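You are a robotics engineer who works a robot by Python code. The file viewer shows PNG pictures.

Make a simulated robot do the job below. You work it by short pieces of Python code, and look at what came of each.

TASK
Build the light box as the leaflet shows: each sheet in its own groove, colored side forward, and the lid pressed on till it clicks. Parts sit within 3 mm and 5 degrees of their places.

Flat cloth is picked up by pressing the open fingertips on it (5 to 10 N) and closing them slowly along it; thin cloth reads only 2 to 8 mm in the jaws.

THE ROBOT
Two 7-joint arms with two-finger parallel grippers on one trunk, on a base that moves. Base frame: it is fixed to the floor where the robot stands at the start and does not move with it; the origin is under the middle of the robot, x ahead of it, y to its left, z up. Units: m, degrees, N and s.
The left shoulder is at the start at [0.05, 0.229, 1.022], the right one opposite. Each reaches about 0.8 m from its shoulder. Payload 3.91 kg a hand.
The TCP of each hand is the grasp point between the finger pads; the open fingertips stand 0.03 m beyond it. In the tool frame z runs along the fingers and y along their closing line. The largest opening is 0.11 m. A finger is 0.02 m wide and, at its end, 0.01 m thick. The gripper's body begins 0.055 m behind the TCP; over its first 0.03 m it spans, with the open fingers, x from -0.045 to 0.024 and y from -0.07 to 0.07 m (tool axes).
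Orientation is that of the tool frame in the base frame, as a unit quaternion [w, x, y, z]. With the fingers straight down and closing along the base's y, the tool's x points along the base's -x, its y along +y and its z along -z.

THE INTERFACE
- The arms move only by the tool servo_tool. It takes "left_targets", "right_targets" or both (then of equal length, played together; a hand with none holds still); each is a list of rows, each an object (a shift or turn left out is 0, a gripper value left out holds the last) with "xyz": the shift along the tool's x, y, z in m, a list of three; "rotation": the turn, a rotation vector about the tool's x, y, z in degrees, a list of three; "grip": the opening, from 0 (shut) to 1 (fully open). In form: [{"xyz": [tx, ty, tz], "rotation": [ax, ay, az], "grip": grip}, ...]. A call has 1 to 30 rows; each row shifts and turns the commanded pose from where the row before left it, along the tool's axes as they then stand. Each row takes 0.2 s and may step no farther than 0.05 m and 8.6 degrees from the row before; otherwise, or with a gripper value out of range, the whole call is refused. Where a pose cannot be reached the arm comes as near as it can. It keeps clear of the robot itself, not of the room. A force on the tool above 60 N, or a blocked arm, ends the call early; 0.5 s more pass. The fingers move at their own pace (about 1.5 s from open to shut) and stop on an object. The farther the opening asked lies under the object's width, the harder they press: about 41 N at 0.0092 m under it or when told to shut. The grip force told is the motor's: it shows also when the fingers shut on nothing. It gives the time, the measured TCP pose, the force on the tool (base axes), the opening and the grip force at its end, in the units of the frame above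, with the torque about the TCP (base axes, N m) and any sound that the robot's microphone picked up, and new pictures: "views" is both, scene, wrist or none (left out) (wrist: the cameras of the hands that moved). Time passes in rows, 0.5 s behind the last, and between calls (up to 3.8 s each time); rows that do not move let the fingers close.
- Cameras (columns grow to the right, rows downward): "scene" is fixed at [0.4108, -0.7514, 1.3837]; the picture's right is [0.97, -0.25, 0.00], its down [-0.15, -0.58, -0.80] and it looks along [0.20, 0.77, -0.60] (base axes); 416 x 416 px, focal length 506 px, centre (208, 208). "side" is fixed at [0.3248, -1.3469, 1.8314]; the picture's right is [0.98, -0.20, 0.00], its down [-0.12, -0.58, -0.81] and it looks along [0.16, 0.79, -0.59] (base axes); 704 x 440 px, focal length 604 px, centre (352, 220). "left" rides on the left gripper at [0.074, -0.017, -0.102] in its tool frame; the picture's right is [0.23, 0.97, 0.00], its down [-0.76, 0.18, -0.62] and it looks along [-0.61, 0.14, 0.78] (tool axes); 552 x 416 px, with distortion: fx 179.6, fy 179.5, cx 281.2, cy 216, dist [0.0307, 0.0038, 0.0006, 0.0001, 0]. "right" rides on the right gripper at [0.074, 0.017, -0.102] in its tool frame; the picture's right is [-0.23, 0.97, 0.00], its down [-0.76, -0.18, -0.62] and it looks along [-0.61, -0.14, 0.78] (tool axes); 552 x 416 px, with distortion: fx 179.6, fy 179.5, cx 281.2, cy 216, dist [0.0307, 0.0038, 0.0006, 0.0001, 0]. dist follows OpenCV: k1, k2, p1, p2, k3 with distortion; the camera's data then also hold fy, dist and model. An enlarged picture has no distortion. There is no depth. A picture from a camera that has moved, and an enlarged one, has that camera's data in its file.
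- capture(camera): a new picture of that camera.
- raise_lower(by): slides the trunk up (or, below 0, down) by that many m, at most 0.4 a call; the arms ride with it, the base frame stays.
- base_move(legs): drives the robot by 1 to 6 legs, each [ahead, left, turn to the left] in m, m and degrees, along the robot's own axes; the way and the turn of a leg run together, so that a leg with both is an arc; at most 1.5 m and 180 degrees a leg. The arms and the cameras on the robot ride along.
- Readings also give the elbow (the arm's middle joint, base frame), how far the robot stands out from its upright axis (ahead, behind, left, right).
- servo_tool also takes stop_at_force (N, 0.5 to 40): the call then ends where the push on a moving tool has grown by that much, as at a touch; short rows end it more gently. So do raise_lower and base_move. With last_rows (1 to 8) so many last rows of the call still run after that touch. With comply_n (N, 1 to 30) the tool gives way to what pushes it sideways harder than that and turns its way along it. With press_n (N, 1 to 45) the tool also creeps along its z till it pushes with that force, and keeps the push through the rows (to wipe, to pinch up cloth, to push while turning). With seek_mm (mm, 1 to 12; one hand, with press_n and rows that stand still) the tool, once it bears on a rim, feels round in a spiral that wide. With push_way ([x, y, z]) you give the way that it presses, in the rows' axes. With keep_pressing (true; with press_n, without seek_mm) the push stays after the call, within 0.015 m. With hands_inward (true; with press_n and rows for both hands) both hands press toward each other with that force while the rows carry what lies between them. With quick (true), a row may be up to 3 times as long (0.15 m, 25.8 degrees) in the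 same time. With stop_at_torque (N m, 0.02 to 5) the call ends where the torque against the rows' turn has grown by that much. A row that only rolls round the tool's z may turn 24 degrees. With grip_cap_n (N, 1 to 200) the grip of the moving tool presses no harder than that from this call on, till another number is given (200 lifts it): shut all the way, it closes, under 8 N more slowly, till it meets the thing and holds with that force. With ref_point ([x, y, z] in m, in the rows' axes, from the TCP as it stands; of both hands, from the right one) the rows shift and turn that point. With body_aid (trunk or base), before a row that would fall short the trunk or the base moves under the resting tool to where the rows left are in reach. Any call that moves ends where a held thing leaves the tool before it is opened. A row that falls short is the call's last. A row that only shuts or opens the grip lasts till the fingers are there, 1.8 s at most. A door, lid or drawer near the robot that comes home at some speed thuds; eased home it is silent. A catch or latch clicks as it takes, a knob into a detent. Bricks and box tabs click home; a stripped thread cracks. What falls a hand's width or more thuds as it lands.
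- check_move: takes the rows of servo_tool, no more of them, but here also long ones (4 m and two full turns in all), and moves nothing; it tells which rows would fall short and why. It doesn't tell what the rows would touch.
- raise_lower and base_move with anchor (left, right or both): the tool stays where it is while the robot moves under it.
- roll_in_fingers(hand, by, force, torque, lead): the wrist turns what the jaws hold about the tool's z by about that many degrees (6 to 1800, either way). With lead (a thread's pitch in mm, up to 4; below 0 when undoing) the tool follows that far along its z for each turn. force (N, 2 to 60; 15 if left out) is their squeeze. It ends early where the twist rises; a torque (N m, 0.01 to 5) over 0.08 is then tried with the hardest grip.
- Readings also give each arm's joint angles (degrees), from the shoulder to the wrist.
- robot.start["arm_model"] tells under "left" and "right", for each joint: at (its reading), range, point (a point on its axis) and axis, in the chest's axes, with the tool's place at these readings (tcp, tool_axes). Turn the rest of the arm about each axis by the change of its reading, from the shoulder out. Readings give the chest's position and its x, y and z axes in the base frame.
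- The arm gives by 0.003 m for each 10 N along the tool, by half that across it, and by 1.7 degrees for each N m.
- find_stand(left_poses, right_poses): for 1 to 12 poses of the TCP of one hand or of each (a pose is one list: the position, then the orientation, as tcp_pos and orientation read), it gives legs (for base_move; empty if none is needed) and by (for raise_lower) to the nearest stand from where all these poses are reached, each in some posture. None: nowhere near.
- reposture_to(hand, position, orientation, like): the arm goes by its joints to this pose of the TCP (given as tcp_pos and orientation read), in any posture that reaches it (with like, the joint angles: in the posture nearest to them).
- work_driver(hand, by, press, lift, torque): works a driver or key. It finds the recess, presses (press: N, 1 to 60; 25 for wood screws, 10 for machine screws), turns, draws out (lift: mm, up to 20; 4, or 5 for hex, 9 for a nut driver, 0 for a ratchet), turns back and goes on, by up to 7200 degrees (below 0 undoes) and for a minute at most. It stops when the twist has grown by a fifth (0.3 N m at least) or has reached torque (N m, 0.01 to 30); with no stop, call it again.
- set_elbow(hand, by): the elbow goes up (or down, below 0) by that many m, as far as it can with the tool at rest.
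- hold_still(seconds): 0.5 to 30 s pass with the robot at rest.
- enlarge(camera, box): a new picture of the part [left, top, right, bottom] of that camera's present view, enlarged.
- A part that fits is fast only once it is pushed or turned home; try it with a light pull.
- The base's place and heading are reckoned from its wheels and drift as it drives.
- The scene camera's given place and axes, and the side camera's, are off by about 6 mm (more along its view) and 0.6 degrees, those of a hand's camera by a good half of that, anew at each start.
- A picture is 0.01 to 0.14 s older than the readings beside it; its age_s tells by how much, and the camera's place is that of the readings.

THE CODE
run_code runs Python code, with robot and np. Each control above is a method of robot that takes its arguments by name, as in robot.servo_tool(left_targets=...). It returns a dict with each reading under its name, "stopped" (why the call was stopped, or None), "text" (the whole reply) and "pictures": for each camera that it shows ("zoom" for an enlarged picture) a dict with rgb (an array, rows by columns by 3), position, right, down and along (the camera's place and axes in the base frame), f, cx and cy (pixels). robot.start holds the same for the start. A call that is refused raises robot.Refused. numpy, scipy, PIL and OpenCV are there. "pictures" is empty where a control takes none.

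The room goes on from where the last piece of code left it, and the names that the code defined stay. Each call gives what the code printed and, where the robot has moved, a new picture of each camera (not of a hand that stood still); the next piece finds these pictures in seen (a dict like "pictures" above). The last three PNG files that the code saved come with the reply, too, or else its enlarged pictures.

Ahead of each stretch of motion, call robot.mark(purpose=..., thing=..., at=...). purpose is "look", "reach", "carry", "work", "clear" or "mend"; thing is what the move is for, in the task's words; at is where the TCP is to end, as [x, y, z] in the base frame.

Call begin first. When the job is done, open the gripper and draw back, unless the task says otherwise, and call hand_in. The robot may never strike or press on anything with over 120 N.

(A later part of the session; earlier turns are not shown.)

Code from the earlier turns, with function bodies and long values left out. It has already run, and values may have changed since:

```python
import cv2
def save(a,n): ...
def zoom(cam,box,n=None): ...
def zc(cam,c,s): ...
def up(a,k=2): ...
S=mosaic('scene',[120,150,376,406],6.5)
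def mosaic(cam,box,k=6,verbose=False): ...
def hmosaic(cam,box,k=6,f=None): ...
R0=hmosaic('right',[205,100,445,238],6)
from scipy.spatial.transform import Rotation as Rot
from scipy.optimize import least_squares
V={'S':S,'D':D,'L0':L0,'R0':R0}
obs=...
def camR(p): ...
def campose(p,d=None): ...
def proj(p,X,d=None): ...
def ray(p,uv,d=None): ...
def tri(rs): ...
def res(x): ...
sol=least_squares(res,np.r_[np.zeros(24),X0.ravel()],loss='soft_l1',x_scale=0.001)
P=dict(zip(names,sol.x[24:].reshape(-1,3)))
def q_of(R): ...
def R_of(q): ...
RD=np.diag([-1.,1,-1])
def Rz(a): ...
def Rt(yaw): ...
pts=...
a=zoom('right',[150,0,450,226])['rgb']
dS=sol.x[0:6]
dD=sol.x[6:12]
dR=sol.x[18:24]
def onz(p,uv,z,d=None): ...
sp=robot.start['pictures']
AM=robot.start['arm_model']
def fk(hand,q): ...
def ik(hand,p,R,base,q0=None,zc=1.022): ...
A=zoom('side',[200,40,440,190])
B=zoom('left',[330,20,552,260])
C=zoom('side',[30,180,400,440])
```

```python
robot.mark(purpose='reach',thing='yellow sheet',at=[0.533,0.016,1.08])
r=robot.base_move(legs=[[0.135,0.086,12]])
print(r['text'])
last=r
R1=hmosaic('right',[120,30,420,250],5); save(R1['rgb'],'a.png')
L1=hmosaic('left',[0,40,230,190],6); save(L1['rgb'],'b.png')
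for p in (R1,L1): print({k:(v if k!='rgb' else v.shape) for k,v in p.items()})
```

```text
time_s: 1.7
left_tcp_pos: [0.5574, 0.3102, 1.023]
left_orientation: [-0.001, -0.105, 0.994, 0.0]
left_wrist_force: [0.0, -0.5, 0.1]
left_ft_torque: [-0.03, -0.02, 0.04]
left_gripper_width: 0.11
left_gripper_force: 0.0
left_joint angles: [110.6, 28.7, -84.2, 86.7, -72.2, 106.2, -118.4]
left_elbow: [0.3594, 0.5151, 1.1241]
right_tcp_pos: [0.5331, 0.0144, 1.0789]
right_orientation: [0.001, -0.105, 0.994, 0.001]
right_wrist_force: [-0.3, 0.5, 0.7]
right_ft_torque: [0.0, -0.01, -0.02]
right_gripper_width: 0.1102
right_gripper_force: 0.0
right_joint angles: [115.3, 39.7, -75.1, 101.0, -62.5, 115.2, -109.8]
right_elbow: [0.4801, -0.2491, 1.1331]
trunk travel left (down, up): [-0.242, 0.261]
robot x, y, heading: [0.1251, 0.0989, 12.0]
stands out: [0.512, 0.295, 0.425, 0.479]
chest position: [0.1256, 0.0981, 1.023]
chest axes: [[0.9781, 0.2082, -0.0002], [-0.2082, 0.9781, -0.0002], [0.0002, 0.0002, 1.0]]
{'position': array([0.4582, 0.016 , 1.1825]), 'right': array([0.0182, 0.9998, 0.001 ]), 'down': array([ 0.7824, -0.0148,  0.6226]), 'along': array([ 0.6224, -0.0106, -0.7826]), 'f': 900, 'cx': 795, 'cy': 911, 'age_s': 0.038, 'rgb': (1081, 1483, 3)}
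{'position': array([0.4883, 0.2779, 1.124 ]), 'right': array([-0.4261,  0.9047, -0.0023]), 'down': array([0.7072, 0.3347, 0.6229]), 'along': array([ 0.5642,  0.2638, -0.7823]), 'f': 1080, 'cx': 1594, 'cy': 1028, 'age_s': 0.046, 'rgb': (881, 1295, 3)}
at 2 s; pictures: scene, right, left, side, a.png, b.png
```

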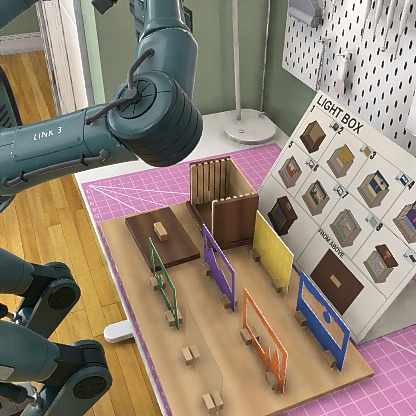

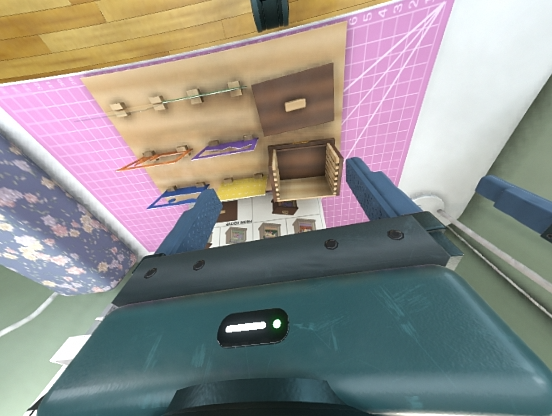

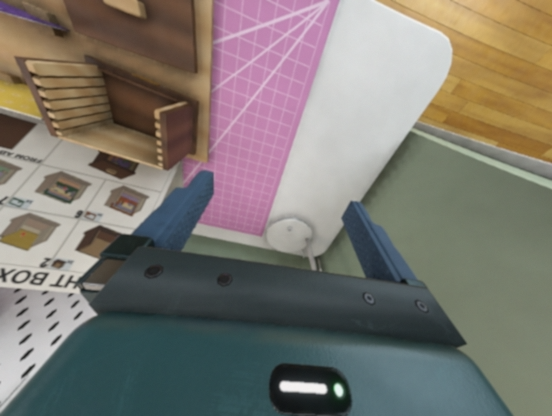

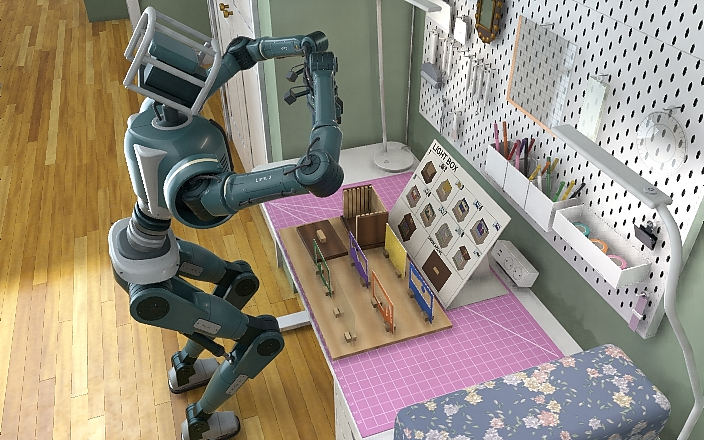

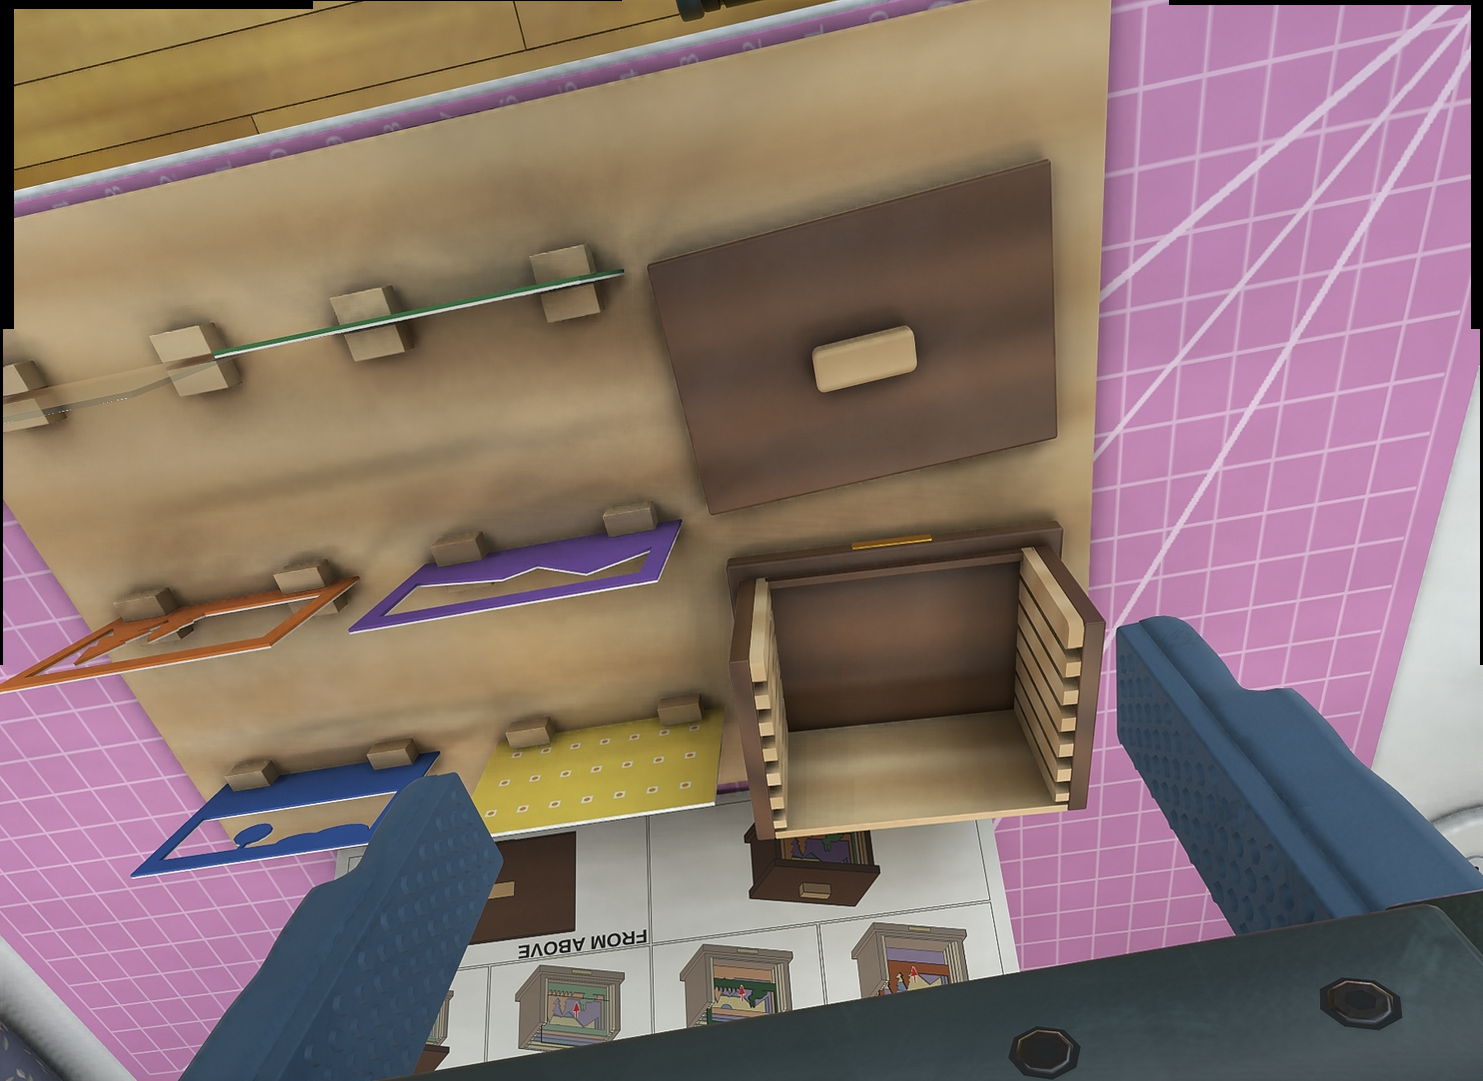

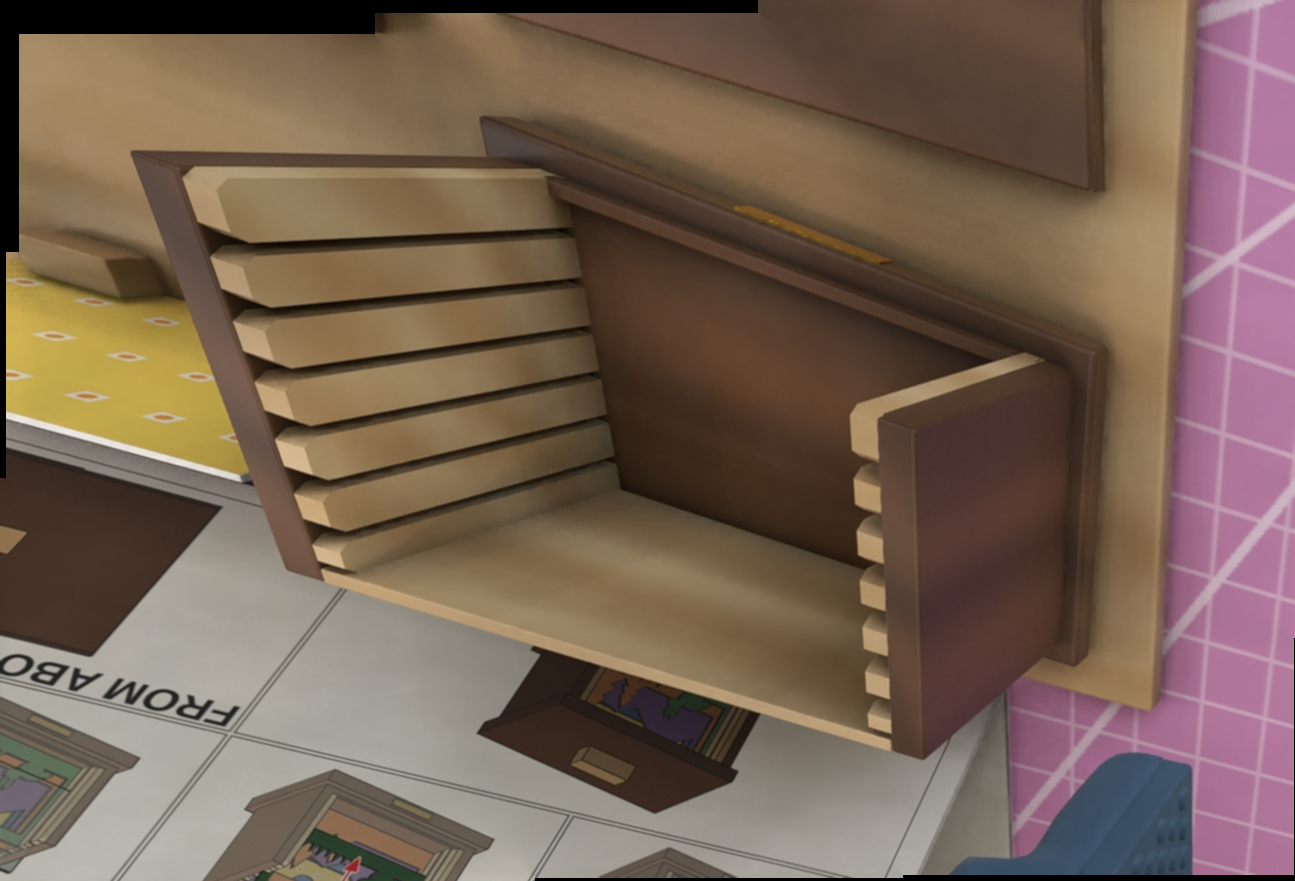

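```python
from scipy.spatial.transform import Slerp
from scipy.interpolate import PchipInterpolator
cmd={'p':np.array(last['right_tcp_pos'],float),'R':R_of(last['right_orientation'])}
def rows_from(poses,grips=None):
    p,R=cmd['p'],cmd['R']; rows=[]
    for i,(pp,RR) in enumerate(poses):
        row={'xyz':[float(v) for v in R.T@(pp-p)],'rotation':[float(v) for v in np.degrees(Rot.from_matrix(R.T@RR).as_rotvec())]}
        if grips is not None and grips[i] is not None: row['grip']=float(grips[i])
        rows.append(row); p,R=pp,RR
    return rows
def ease(n,a=0.25):
    t=(np.arange(n)+0.5)/n; v=np.minimum(1,np.minimum(t,1-t)/a+0.15); return np.cumsum(v)/v.sum()
def path(wps,R1=None,n=None,step=0.035,rad=0.03,rot=(0,1)):
    W=[cmd['p']]+[np.array(w,float) for w in wps]
    pts=[W[0]]
    for i in range(1,len(W)-1):
        a,b,c=W[i-1],W[i],W[i+1]; la,lc=np.linalg.norm(a-b),np.linalg.norm(c-b)
        A=b+(a-b)/la*min(rad,la*0.5); C=b+(c-b)/lc*min(rad,lc*0.5)
        for t in np.linspace(0,1,9): pts.append((1-t)**2*A+2*t*(1-t)*b+t*t*C)
    pts.append(W[-1]); pts=np.array(pts)
    s=np.r_[0,np.cumsum(np.linalg.norm(np.diff(pts,axis=0),axis=1)+1e-12)]
    R1=cmd['R'] if R1 is None else R1
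    ang=np.degrees(Rot.from_matrix(cmd['R'].T@R1).magnitude())
    n=n or max(2,int(np.ceil(1.28*s[-1]/step)),int(np.ceil(1.3*ang/8.3/(rot[1]-rot[0]))))
    u=ease(n); sl=Slerp([0,1],Rot.from_matrix([cmd['R'],R1]))
    return [(np.array([np.interp(t*s[-1],s,pts[:,k]) for k in range(3)]),sl(float(np.clip((t-rot[0])/(rot[1]-rot[0]),0,1))).as_matrix()) for t in u]
def show(r):
    R=R_of(r['right_orientation'])
    print('t',r['time_s'],'stop',r['stopped'],'| pos',r['right_tcp_pos'],'err mm',np.round((np.array(r['right_tcp_pos'])-cmd['p'])*1000,1),'rot err',np.round(np.degrees(Rot.from_matrix(R@cmd['R'].T).as_rotvec()),2),'\n  F',r['right_wrist_force'],'T',r['right_ft_torque'],'w',r['right_gripper_width'],'gf',r['right_gripper_force'],'elbow',r['right_elbow'],'q',r['right_joint angles'])
    for k in r:
        if k not in robot.start: print('  ',k,r[k])
def run(poses,grip=None,**kw):
    global last
    g=grip if isinstance(grip,(list,tuple)) else [grip]+[None]*(len(poses)-1)
    r=robot.servo_tool(right_targets=rows_from(poses,g),**kw); last=r
    if r['stopped']:
        cmd['p']=np.array(r['right_tcp_pos'],float); cmd['R']=poses[-1][1]
    else: cmd['p'],cmd['R']=poses[-1]
    show(r); return r
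def info(p): print({k:(v if k!='rgb' else v.shape) for k,v in p.items()})
tgt=[0.7056,-0.093,0.885]
ps=path([[0.7056,-0.093,0.95],tgt],Rt(7.9-90),rad=0.06,rot=(0,0.9))
print(len(ps),robot.check_move(right_targets=rows_from(ps))['text'])
robot.mark(purpose='reach',thing='yellow sheet',at=tgt)
r=run(ps,grip=0.25)
R2=hmosaic('right',[90,20,450,260],4); save(R2['rgb'],'a.png'); info(R2); st2=r
S2=mosaic('scene',[230,150,358,278],6.5); save(S2['rgb'],'b.png')
```

```text
17 every row is in reach
t 5.4 stop None | pos [0.7053, -0.0931, 0.8844] err mm [-0.3 -0.1 -0.6] rot err [-0.24 -0.1  -0.03] 
  F [0.6, 0.9, 0.5] T [0.01, 0.0, 0.01] w 0.0274 gf 0.0 elbow [0.4752, -0.2851, 1.0803] q [106.7, 48.6, -106.1, 82.2, -78.8, 88.2, -54.0]
   right joints allow a turn about the tool's z of [230.0, -110.0]
{'position': array([ 0.7138, -0.0169,  0.9875]), 'right': array([ 0.9957, -0.0924,  0.0023]), 'down': array([-0.0736, -0.7771,  0.6251]), 'along': array([-0.0559, -0.6226, -0.7805]), 'f': 720, 'cx': 751, 'cy': 768, 'age_s': 0.032, 'rgb': (943, 1416, 3)}
at 5 s; pictures: scene, right, side, a.png, b.png
```

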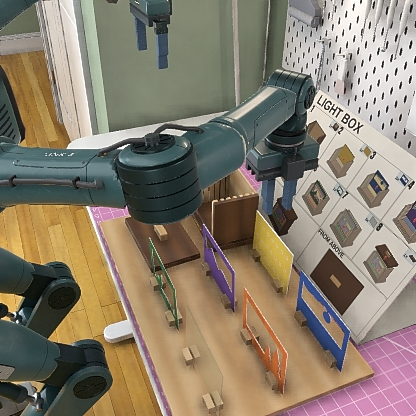

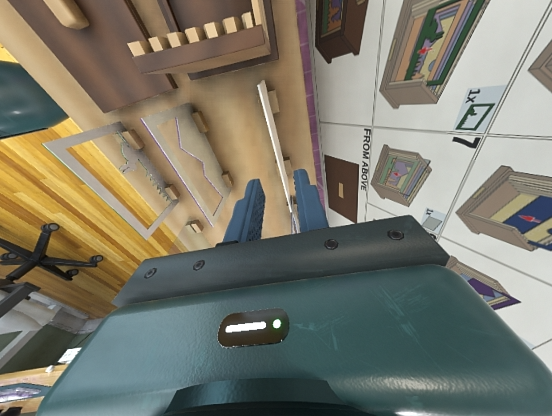

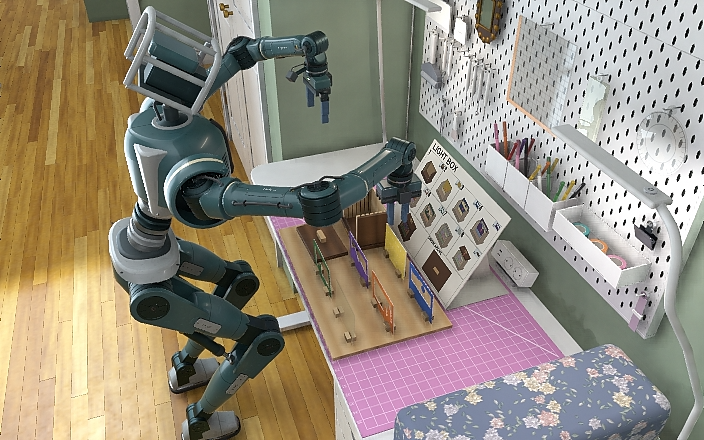

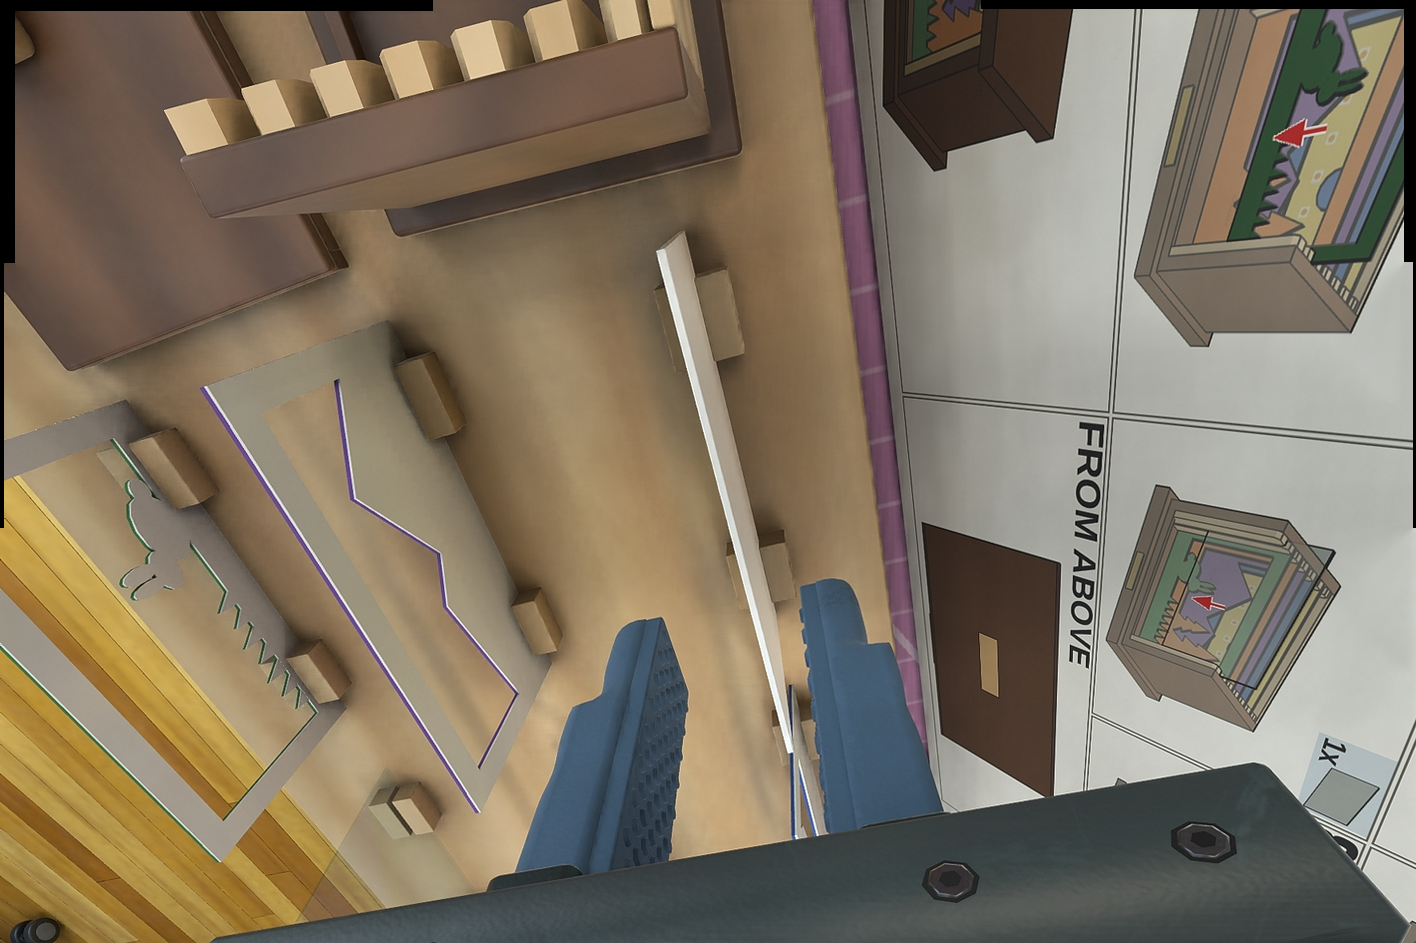

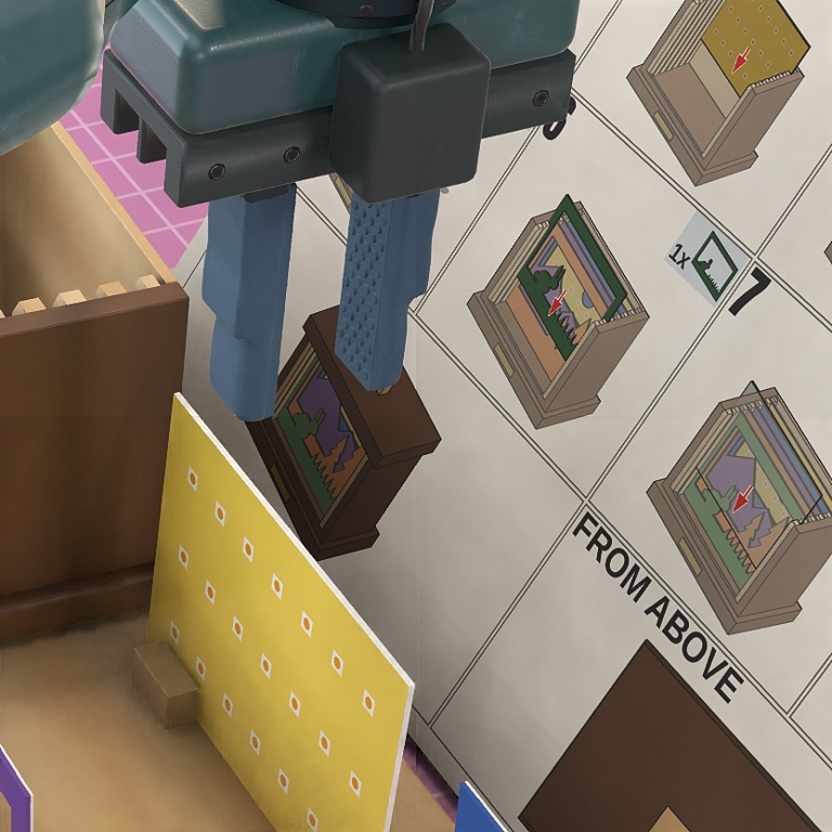

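```python
V.update(R1=R1,L1=L1,R2=R2,S2=S2)
obs['R1']=dict(gTR=(214,353),gBL=(624,269),pTL=(656,580),pTR=(349,630),pBL=(682,520),pBR=(424,564),oTL=(270,645),oBL=(359,576),bTR=(131,876),bBL=(440,751),yTL=(715,802),yBL=(724,709),yBR=(500,740),XFL=(1105,622),XBL=(1086,808),XFR=(730,661),XBR=(757,839),LFL=(1050,160),LBL=(1057,437),LBR=(710,514),LFR=(648,266))
obs['L1']=dict(XFR=(131,151),XBR=(287,569),XFL=(915,430),XBL=(923,759),yTL=(243,476),LBL=(1089,189))
obs['R2']=dict(XFR=(212,218),XBR=(687,96),XfR=(180,160),XbR=(676,27),yTL=(656,251),yTR=(787,753),yBLb=(685,231),yTLb=(666,249),pTL=(200,389),pTR=(475,813),pBLb=(389,320),gTR=(219,863),gBLb=(128,400),LFR=(70,370),LBR=(333,268),Fpm=(662,617),Fmm=(688,693),Fpp=(801,586))
obs['S2']=dict(Fpp=(335,352),Fmp=(368,391),Fmm=(274,415))
# parameters: name -> (value, prior sigma)
PR={}
def addp(n,v,s): PR[n]=(np.array(v,float),np.broadcast_to(np.array(s,float),np.shape(v)).copy())
rd=np.radians
for c in 'SD': addp('cam'+c,np.zeros(6),[.004,.004,.007]+[rd(.4)]*3)
for c in 'LR': addp('cam'+c,np.zeros(6),[.0025]*3+[rd(.25)]*3)
addp('odo',np.zeros(3),[.004,.004,rd(.4)])
def addview(v): addp('n'+v,np.zeros(6),[.0004]*3+[rd(.1)]*3)
for v in ('L0','R0','R1','L1','R2'): addview(v)
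for s in 'ybpogc':
    c=(P[s+'TL']+P[s+'TR'])/2; addp('s'+s,[c[0],c[1],rd(7.9),0],[.02,.02,.03,.05])
addp('sheet',[.138,.1,.002,.8025],[.003,.003,.001,.01])
addp('box',[.655,.07,rd(5),.82,.157,.092,.008],[.02,.02,.05,.02,.01,.01,.003])
addp('lid',[.519,.049,rd(10.3),.714,.169,.102],[.02,.02,.05,.02,.01,.01])
TC=np.array([0.074,0.017,-0.102])
RC=Rt(0).T@camR(R0)
def toolpose(p):
    R=camR(p)@RC.T; return np.array(p['position'])-R@TC,R
print('tool from cam',toolpose(R2)[0],st2['right_tcp_pos'],toolpose(R1)[0],toolpose(R0)[0]); print(RC)
def vpose(v,Q):
    p=V[v]; R=camR(p); c=np.array(p['position'],float)
    d=Q['cam'+v[0]]; c=c+R@d[:3]; R=R@Rot.from_rotvec(d[3:]).as_matrix()
    if v[0] in 'LR':
        n=Q['n'+v]; t=toolpose(p)[0] if v[0]=='R' else c-[0,0,.1]; dR_=Rot.from_rotvec(n[3:]).as_matrix()
        c=t+n[:3]+dR_@(c-t); R=dR_@R
    if v in('L0','R0'):
        o=Q['odo']; Ro=Rz(np.degrees(o[2])); c=Ro@c+[o[0],o[1],0]; R=Ro@R
    return R,c
def vtool(v,Q):
    t,R=toolpose(V['R'+v[1:]]); n=Q['nR'+v[1:]]; return t+n[:3],Rot.from_rotvec(n[3:]).as_matrix()@R
def vproj(v,X,Q):
    R,c=vpose(v,Q); q=(np.asarray(X)-c)@R; p=V[v]
    return np.stack([p['f']*q[...,0]/q[...,2]+p['cx'],p['f']*q[...,1]/q[...,2]+p['cy']],-1)
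def boxpt(Q,l,key='box'):
    b=Q[key]; return np.asarray(l)@Rz(np.degrees(b[2])).T+[b[0],b[1],b[3]]
def sheetpt(Q,s,l):
    a=Q['s'+s]; R=Rz(np.degrees(a[2]))@Rot.from_rotvec([0,a[3],0]).as_matrix(); return np.asarray(l)@R.T+[a[0],a[1],Q['sheet'][3]]
addp('fing',[.01,.03,0.],[.0015,.001,.0007])
WID={'2':0.0274}
def pt(n,Q,v):
    if n[0] in 'ybpogc':
        W,H,t,_=Q['sheet']; return sheetpt(Q,n[0],[t/2 if len(n)>3 else -t/2,W/2 if n[2]=='L' else -W/2,0 if n[1]=='T' else -H])
    if n[0] in 'XL':
        k='box' if n[0]=='X' else 'lid'; b=Q[k]; w=b[4]/2-(b[6] if n[1] in 'fb' else 0)
        return boxpt(Q,[b[5]/2*(1 if n[1] in 'Bb' else -1),w*(1 if n[2]=='L' else -1),0],k)
    if n[0]=='F':
        t,R=vtool(v,Q); f=Q['fing']; return t+R@[f[0]*(1 if n[1]=='p' else -1),(WID[v[1:]]/2+f[2])*(1 if n[2]=='p' else -1),f[1]]
def solve(fun,keys,Q,**kw):
    sl={};i=0
    for k in keys: sl[k]=slice(i,i+len(PR[k][0])); i+=len(PR[k][0])
    mu=np.concatenate([PR[k][0] for k in keys]); sg=np.concatenate([PR[k][1] for k in keys])
    x0=(np.concatenate([Q.get(k,PR[k][0]) for k in keys])-mu)/sg
    def mk(x):
        q=dict(Q); y=mu+x*sg; q.update({k:y[sl[k]] for k in keys}); return q
    s=least_squares(lambda x:np.r_[fun(mk(x)),x],x0,loss='soft_l1',f_scale=2,**kw)
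    sd=np.sqrt(np.diag(np.linalg.inv(s.jac.T@s.jac)))*sg
    return mk(s.x),{k:sd[sl[k]] for k in keys},s
def ptres(Q):
    return np.concatenate([((vproj(v,[pt(n,Q,v) for n in o],Q)-np.array(list(o.values())))/1.5).ravel() for v,o in obs.items()])
Q,SD,s_=solve(ptres,list(PR),{})
for k in Q: print(k,Q[k],SD[k])
for v,o in obs.items():
    e=vproj(v,[pt(n,Q,v) for n in o],Q)-np.array(list(o.values())); print(v,np.sqrt((e**2).mean()).round(2),[(n,x.round(1)) for n,x in zip(o,e) if np.abs(x).max()>3])
```

```text
tool from cam [ 0.7074 -0.0929  0.8857] [0.7053, -0.0931, 0.8844] [0.5341 0.0151 1.0805] [ 0.3816 -0.1665  1.0806]
[[-0.2293 -0.7615 -0.6062]
 [ 0.9734 -0.1796 -0.1425]
 [-0.0004 -0.6228  0.7824]]
camS [-0.0015 -0.0059 -0.0072  0.0011  0.0035 -0.0066] [0.0017 0.0015 0.002  0.0014 0.0019 0.0016]
camD [ 0.0049  0.0041 -0.0022 -0.0025 -0.0016  0.004 ] [0.003  0.0024 0.0038 0.0014 0.0018 0.0017]
camL [-0.0027 -0.0041 -0.0001  0.0029 -0.0024  0.0052] [0.0011 0.0012 0.0011 0.0021 0.0021 0.0022]
camR [ 0.0023  0.0031 -0.0031 -0.0049  0.0003  0.0029] [0.0003 0.0006 0.0009 0.0016 0.0017 0.002 ]
odo [-0.0004 -0.002   0.0062] [0.0008 0.0013 0.002 ]
nL0 [-0.0001 -0.0003 -0.     -0.0004  0.0013 -0.0005] [0.0004 0.0004 0.0004 0.0014 0.0016 0.0015]
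nR0 [ 0.0001  0.0002 -0.0001  0.0011 -0.0009  0.0004] [0.0004 0.0004 0.0004 0.0015 0.0015 0.0015]
nR1 [ 0.0001 -0.0003  0.0002 -0.0015 -0.0007 -0.0022] [0.0004 0.0004 0.0004 0.0014 0.0014 0.0015]
nL1 [ 0.      0.0002 -0.      0.0008 -0.0007 -0.0003] [0.0004 0.0004 0.0004 0.0015 0.0016 0.0015]
nR2 [-0.0002  0.0001 -0.0001  0.0007 -0.0001  0.001 ] [0.0004 0.0004 0.0004 0.0015 0.0015 0.0014]
sy [ 0.7063 -0.0945  0.1399  0.0242] [0.0005 0.0004 0.003  0.0036]
sb [ 0.725  -0.2691  0.1401 -0.036 ] [0.0006 0.0006 0.0032 0.0037]
sp [ 0.5961 -0.1104  0.14   -0.0387] [0.0005 0.0004 0.0028 0.0029]
so [ 0.621  -0.2838  0.1406 -0.0351] [0.0006 0.0006 0.003  0.0034]
sg [ 0.4927 -0.1252  0.1388 -0.0326] [0.0005 0.0005 0.0027 0.0027]
sc [ 0.5234 -0.2978  0.1404  0.0367] [0.0007 0.0007 0.0033 0.005 ]
sheet [0.1381 0.0992 0.002  0.8046] [0.0003 0.0003 0.0003 0.0011]
box [0.6543 0.0696 0.0889 0.8227 0.157  0.0914 0.0084] [0.0005 0.0005 0.0022 0.0011 0.0004 0.0003 0.0002]
lid [0.5184 0.0481 0.1822 0.7168 0.169  0.1022] [0.0006 0.0006 0.0024 0.0012 0.0005 0.0003]
fing [0.0096 0.0305 0.0009] [0.0002 0.0009 0.0002]
S 1.61 [('XFR', array([ 4.2, -0.4])), ('LBR', array([-0.6, -8.2]))]
D 1.06 [('LBR', array([-0.9, -5.1]))]
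L0 1.81 [('oBR', array([ 9.1, -2.6])), ('bBR', array([ 2.7, -3.2])), ('LFR', array([ 0. , -5.1]))]
R0 1.09 [('LFR', array([1.7, 4.3]))]
R1 0.87 []
L1 0.81 []
R2 0.98 []
S2 0.64 []
at 5 s; pictures: none, as the robot has not moved
```

```python
def vray(v,uv,Q):
    R,c=vpose(v,Q); p=V[v]; d=R@np.array([(uv[0]-p['cx'])/p['f'],(uv[1]-p['cy'])/p['f'],1]); return c,d/np.linalg.norm(d)
def tobox(X,Q,key='box'):
    b=Q[key]; return (np.asarray(X)-[b[0],b[1],b[3]])@Rz(np.degrees(b[2]))
def onbox(v,uv,ax,val,key='box'):
    c,d=vray(v,uv,Q); c2=tobox(c,Q,key); d2=d@Rz(np.degrees(Q[key][2])); return (c2+d2*(val-c2[ax])/d2[ax])*1000
for uv in [(186,155),(227,146),(261,135),(295,127),(328,118),(363,108),(397,99),(432,91),(466,81),(503,71),(538,62),(577,52),(608,42),(641,36),(653,28),(164,110),(311,70),(451,31)]: print(uv,onbox('R2',uv,2,0).round(1))
print('grooves S',[onbox('S',uv,1,0.0635).round(1) for uv in [(501,200),(508,200),(539,200),(546,200),(577,200),(584,200),(613,200),(620,200),(650,200),(657,200),(685,200),(692,200),(503,350),(540,345),(575,337)]])
print('floor',onbox('R1',(1014,708),0,0.0417),onbox('R1',(789,732),0,0.0417),onbox('L1',(621,489),0,0.0417))
# handle of lid
print('handle',[tobox(tri([vray(v,uv,Q) for v,uv in o.items()]),Q,'lid')*1000 for o in [dict(S=(264,515),D=(331,441),L0=(1147,383),R0=(1014,313),R1=(865,360))]])
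print([onbox('R1',uv,2,0.014,'lid').round(1) for uv in [(812,348),(913,324),(917,371),(818,393)]])
t,R=vtool('R2',Q)
for uv in [(662,617),(616,640),(603,695),(572,708),(801,586),(850,585),(867,643),(893,645)]:
    c,d=vray('R2',uv,Q); c=(c-t)@R; d=d@R; print(uv,((c+d*(0.0096-c[0])/d[0])*1000).round(1))
def crop(p,c,s=60,k=6):
    a=p['rgb']; M=np.array([[k,0,-(c[0]-s-0.5)*k-0.5],[0,k,-(c[1]-s-0.5)*k-0.5]],float)
    return cv2.warpAffine(a,M,(int(2*s*k),int(2*s*k)),flags=cv2.INTER_CUBIC)
save(np.vstack([np.hstack([crop(S,(660,85),70,5),crop(S,(240,760),70,5)]),np.hstack([crop(S,(480,690),70,5),crop(S,(60,470),70,5)])]),'a.png')
```

```text
(186, 155) [-44.1 -69.7   0. ]
(227, 146) [-36.2 -70.    0. ]
(261, 135) [-29.4 -69.7   0. ]
(295, 127) [-22.9 -69.8   0. ]
(328, 118) [-16.6 -69.8   0. ]
(363, 108) [ -9.9 -69.7   0. ]
(397, 99) [ -3.6 -69.7   0. ]
(432, 91) [  2.8 -69.9   0. ]
(466, 81) [  9.1 -69.8   0. ]
(503, 71) [ 15.7 -69.7   0. ]
(538, 62) [ 21.9 -69.8  -0. ]
(577, 52) [ 28.8 -69.8   0. ]
(608, 42) [ 34.2 -69.6   0. ]
(641, 36) [ 39.8 -69.9   0. ]
(653, 28) [ 42.  -69.4   0. ]
(164, 110) [-43.9 -63.7   0. ]
(311, 70) [-16.1 -63.8   0. ]
(451, 31) [  9.2 -63.7   0. ]
grooves S [array([-33.9,  63.5, -38.3]), array([-31.4,  63.5, -38.8]), array([-20.6,  63.5, -41.2]), array([-18.1,  63.5, -41.7]), array([ -7.1,  63.5, -44.1]), array([ -4.6,  63.5, -44.6]), array([  5.8,  63.5, -46.9]), array([  8.3,  63.5, -47.4]), array([ 19.1,  63.5, -49.8]), array([ 21.6,  63.5, -50.3]), array([ 31.8,  63.5, -52.5]), array([ 34.4,  63.5, -53.1]), array([ -33.5,   63.5, -100.2]), array([ -20.1,   63.5, -101.2]), array([  -7.3,   63.5, -100.9])]
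floor [  41.7      64.1251 -101.9692] [  41.7     -63.4086 -100.65  ] [  41.7     -62.6378 -100.4368]
handle [array([-0.039 , -0.2256, 16.2019])]
[array([ -9.2, -21.6,  14. ]), array([-9. , 22.2, 14. ]), array([ 8.6, 21.8, 14. ]), array([  8.1, -22.3,  14. ])]
(662, 617) [  9.6 -14.7  30.5]
(616, 640) [  9.6 -23.9  24.6]
(603, 695) [  9.6 -23.3   3.8]
(572, 708) [  9.6 -28.8   1.5]
(801, 586) [ 9.6 14.8 30.6]
(850, 585) [ 9.6 24.3 26.2]
(867, 643) [ 9.6 24.7  2.9]
(893, 645) [ 9.6 28.7  0.5]
at 5 s; pictures: a.png
```

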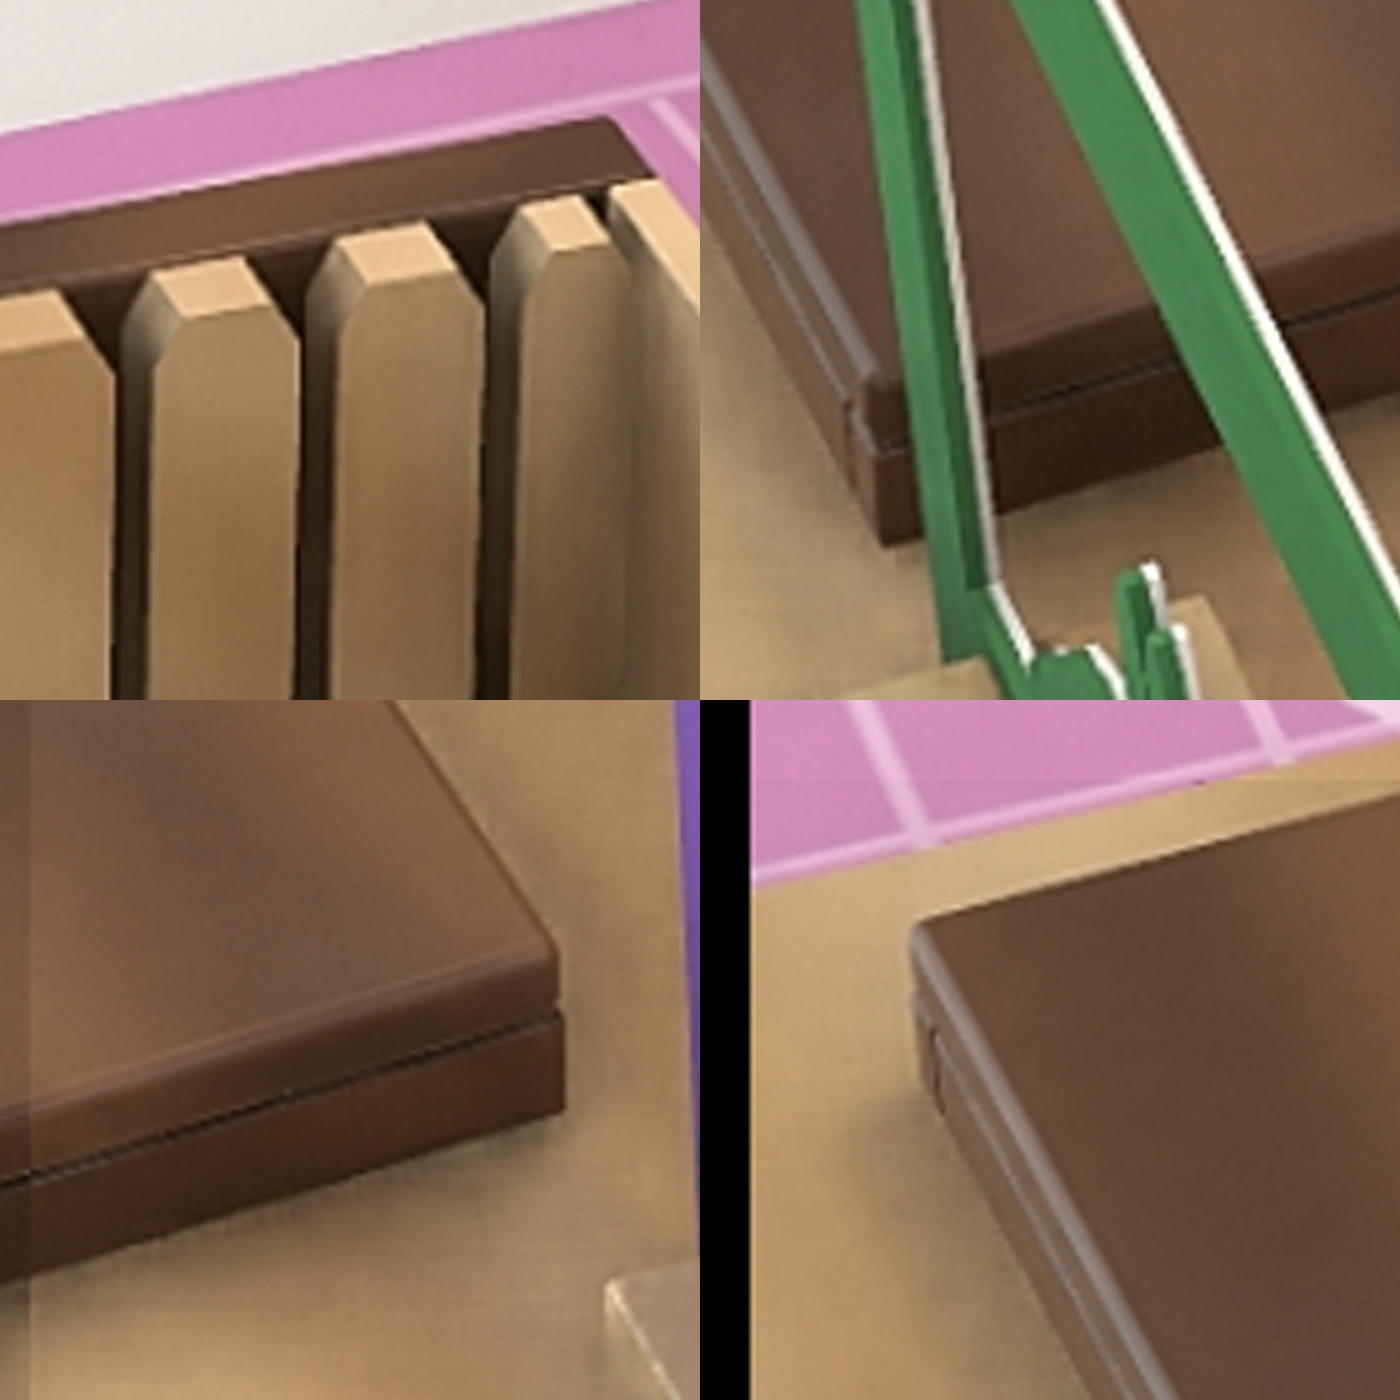

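```python
GD=0.009
def slot(s):
    p=sheetpt(Q,s,[0,0,-0.093]); p[2]=Q['sheet'][3]-GD+0.0305; return p
t2,Rt2=vtool('R2',Q)
print('model tool',t2,np.degrees(Rot.from_matrix(Rt2@cmd['R'].T).as_rotvec()))
tgt=cmd['p']+slot('y')-t2
print(tgt)
robot.mark(purpose='reach',thing='yellow sheet',at=[float(v) for v in tgt])
ps=path([tgt],Rt(8.0-90),n=5)
ps=ps+[ps[-1]]
r=run(ps,grip=[0.16,None,None,None,None,0.0])
R3=hmosaic('right',[130,0,400,260],4); save(R3['rgb'],'a.png'); info(R3); st3=r; print(toolpose(R3)[0])
S3=mosaic('scene',[230,180,358,308],6.5); save(S3['rgb'],'b.png')
```

```text
model tool [ 0.7072 -0.0927  0.8856] [-0.1398 -0.1025  0.1122]
[ 0.7025 -0.0951  0.8255]
t 7.5 stop None | pos [0.7032, -0.0947, 0.826] err mm [0.7 0.4 0.5] rot err [-0.33  0.14 -0.05] 
  F [-0.5, -0.3, 1.5] T [-0.04, 0.08, 0.0] w 0.0007 gf 40.7 elbow [0.4791, -0.2883, 1.0588] q [100.6, 49.4, -107.4, 83.6, -82.2, 81.8, -53.4]
   right joints allow a turn about the tool's z of [230.0, -110.0]
{'position': array([ 0.7106, -0.0196,  0.9275]), 'right': array([ 0.9959, -0.0907,  0.0003]), 'down': array([-0.0709, -0.7764,  0.6262]), 'along': array([-0.0565, -0.6236, -0.7797]), 'f': 720, 'cx': 598, 'cy': 829, 'age_s': 0.024, 'rgb': (1005, 1069, 3)}
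[ 0.7041 -0.0957  0.8258]
at 8 s; pictures: scene, right, side, a.png, b.png
```

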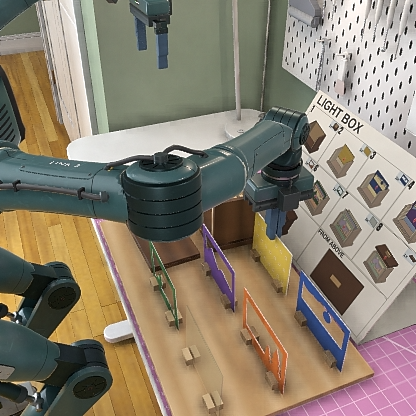

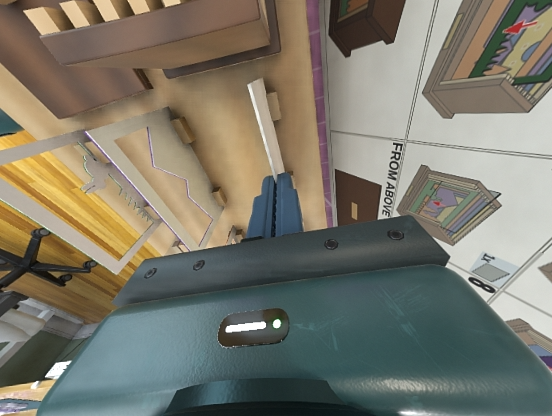

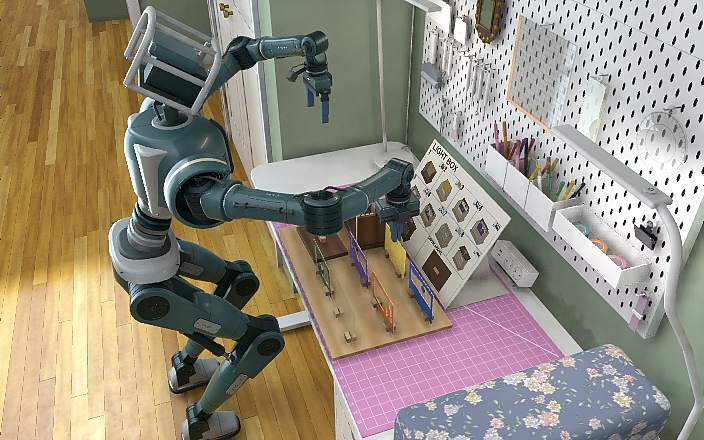

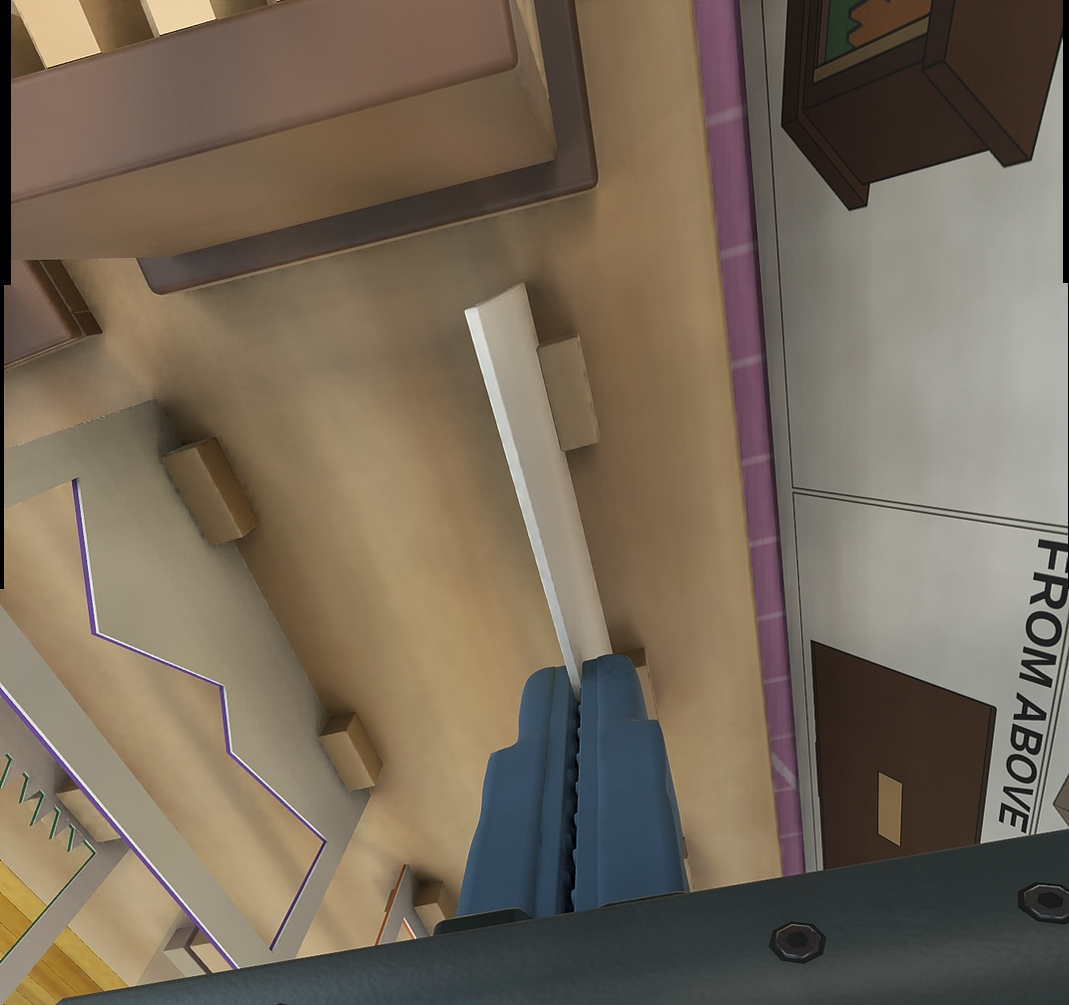

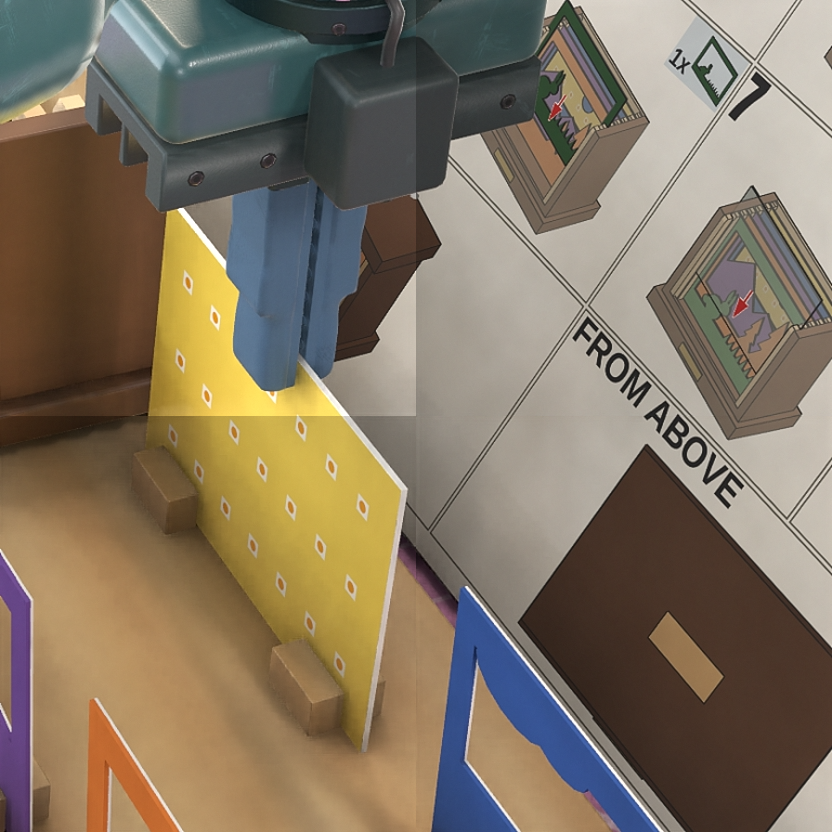

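```python
OFF=np.array([0.7056,-0.093,0.885])-t2
GX=dict(zip('ybpogc',[0.0322,0.0192,0.0063,-0.0067,-0.0197,-0.0327]))
def hover(s,h=0.008): return boxpt(Q,[GX[s],0,h+0.0992+0.0305-GD])+OFF
tgt=hover('y'); print(tgt)
p0=cmd['p'].copy(); zt=tgt[2]+0.015
ps=path([[p0[0],p0[1],zt],[tgt[0],tgt[1]-0.01,zt],tgt],Rt(np.degrees(Q['box'][2])-90),step=0.03,rad=0.025,rot=(0.2,0.9))
print(len(ps),robot.check_move(right_targets=rows_from(ps))['text'])
robot.mark(purpose='carry',thing='yellow sheet',at=[float(v) for v in tgt])
r=run(ps)
R4=hmosaic('right',[100,0,380,260],4); save(R4['rgb'],'a.png'); info(R4); st4=r; print(toolpose(R4)[0])
L4=hmosaic('left',[0,40,230,190],6); save(L4['rgb'],'b.png'); info(L4)
S4=mosaic('scene',[170,110,298,238],6.5); save(S4['rgb'],'c.png')
```

```text
[0.6848 0.0722 0.9508]
14 every row is in reach
t 11.3 stop None | pos [0.6851, 0.0715, 0.9507] err mm [ 0.3 -0.7 -0.1] rot err [-0.24 -0.09  0.17] 
  F [0.5, -0.9, -0.4] T [-0.01, -0.02, -0.02] w 0.0008 gf 40.1 elbow [0.5089, -0.1709, 1.1167] q [110.3, 25.5, -101.1, 73.4, -72.2, 93.4, -36.7]
   right joints allow a turn about the tool's z of [220.0, -130.0]
{'position': array([0.6949, 0.1481, 1.0539]), 'right': array([ 0.9909, -0.1352,  0.0024]), 'down': array([-0.1069, -0.7727,  0.6256]), 'along': array([-0.0827, -0.6202, -0.7801]), 'f': 720, 'cx': 713, 'cy': 829, 'age_s': 0.045, 'rgb': (1005, 1105, 3)}
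[0.6852 0.0724 0.9522]
{'position': array([0.4887, 0.2783, 1.1241]), 'right': array([-0.4264,  0.9046, -0.002 ]), 'down': array([0.707 , 0.3347, 0.6231]), 'along': array([ 0.5643,  0.2643, -0.7821]), 'f': 1080, 'cx': 1594, 'cy': 1028, 'age_s': 0.053, 'rgb': (881, 1295, 3)}
at 11 s; pictures: scene, right, side, a.png, b.png, c.png
```

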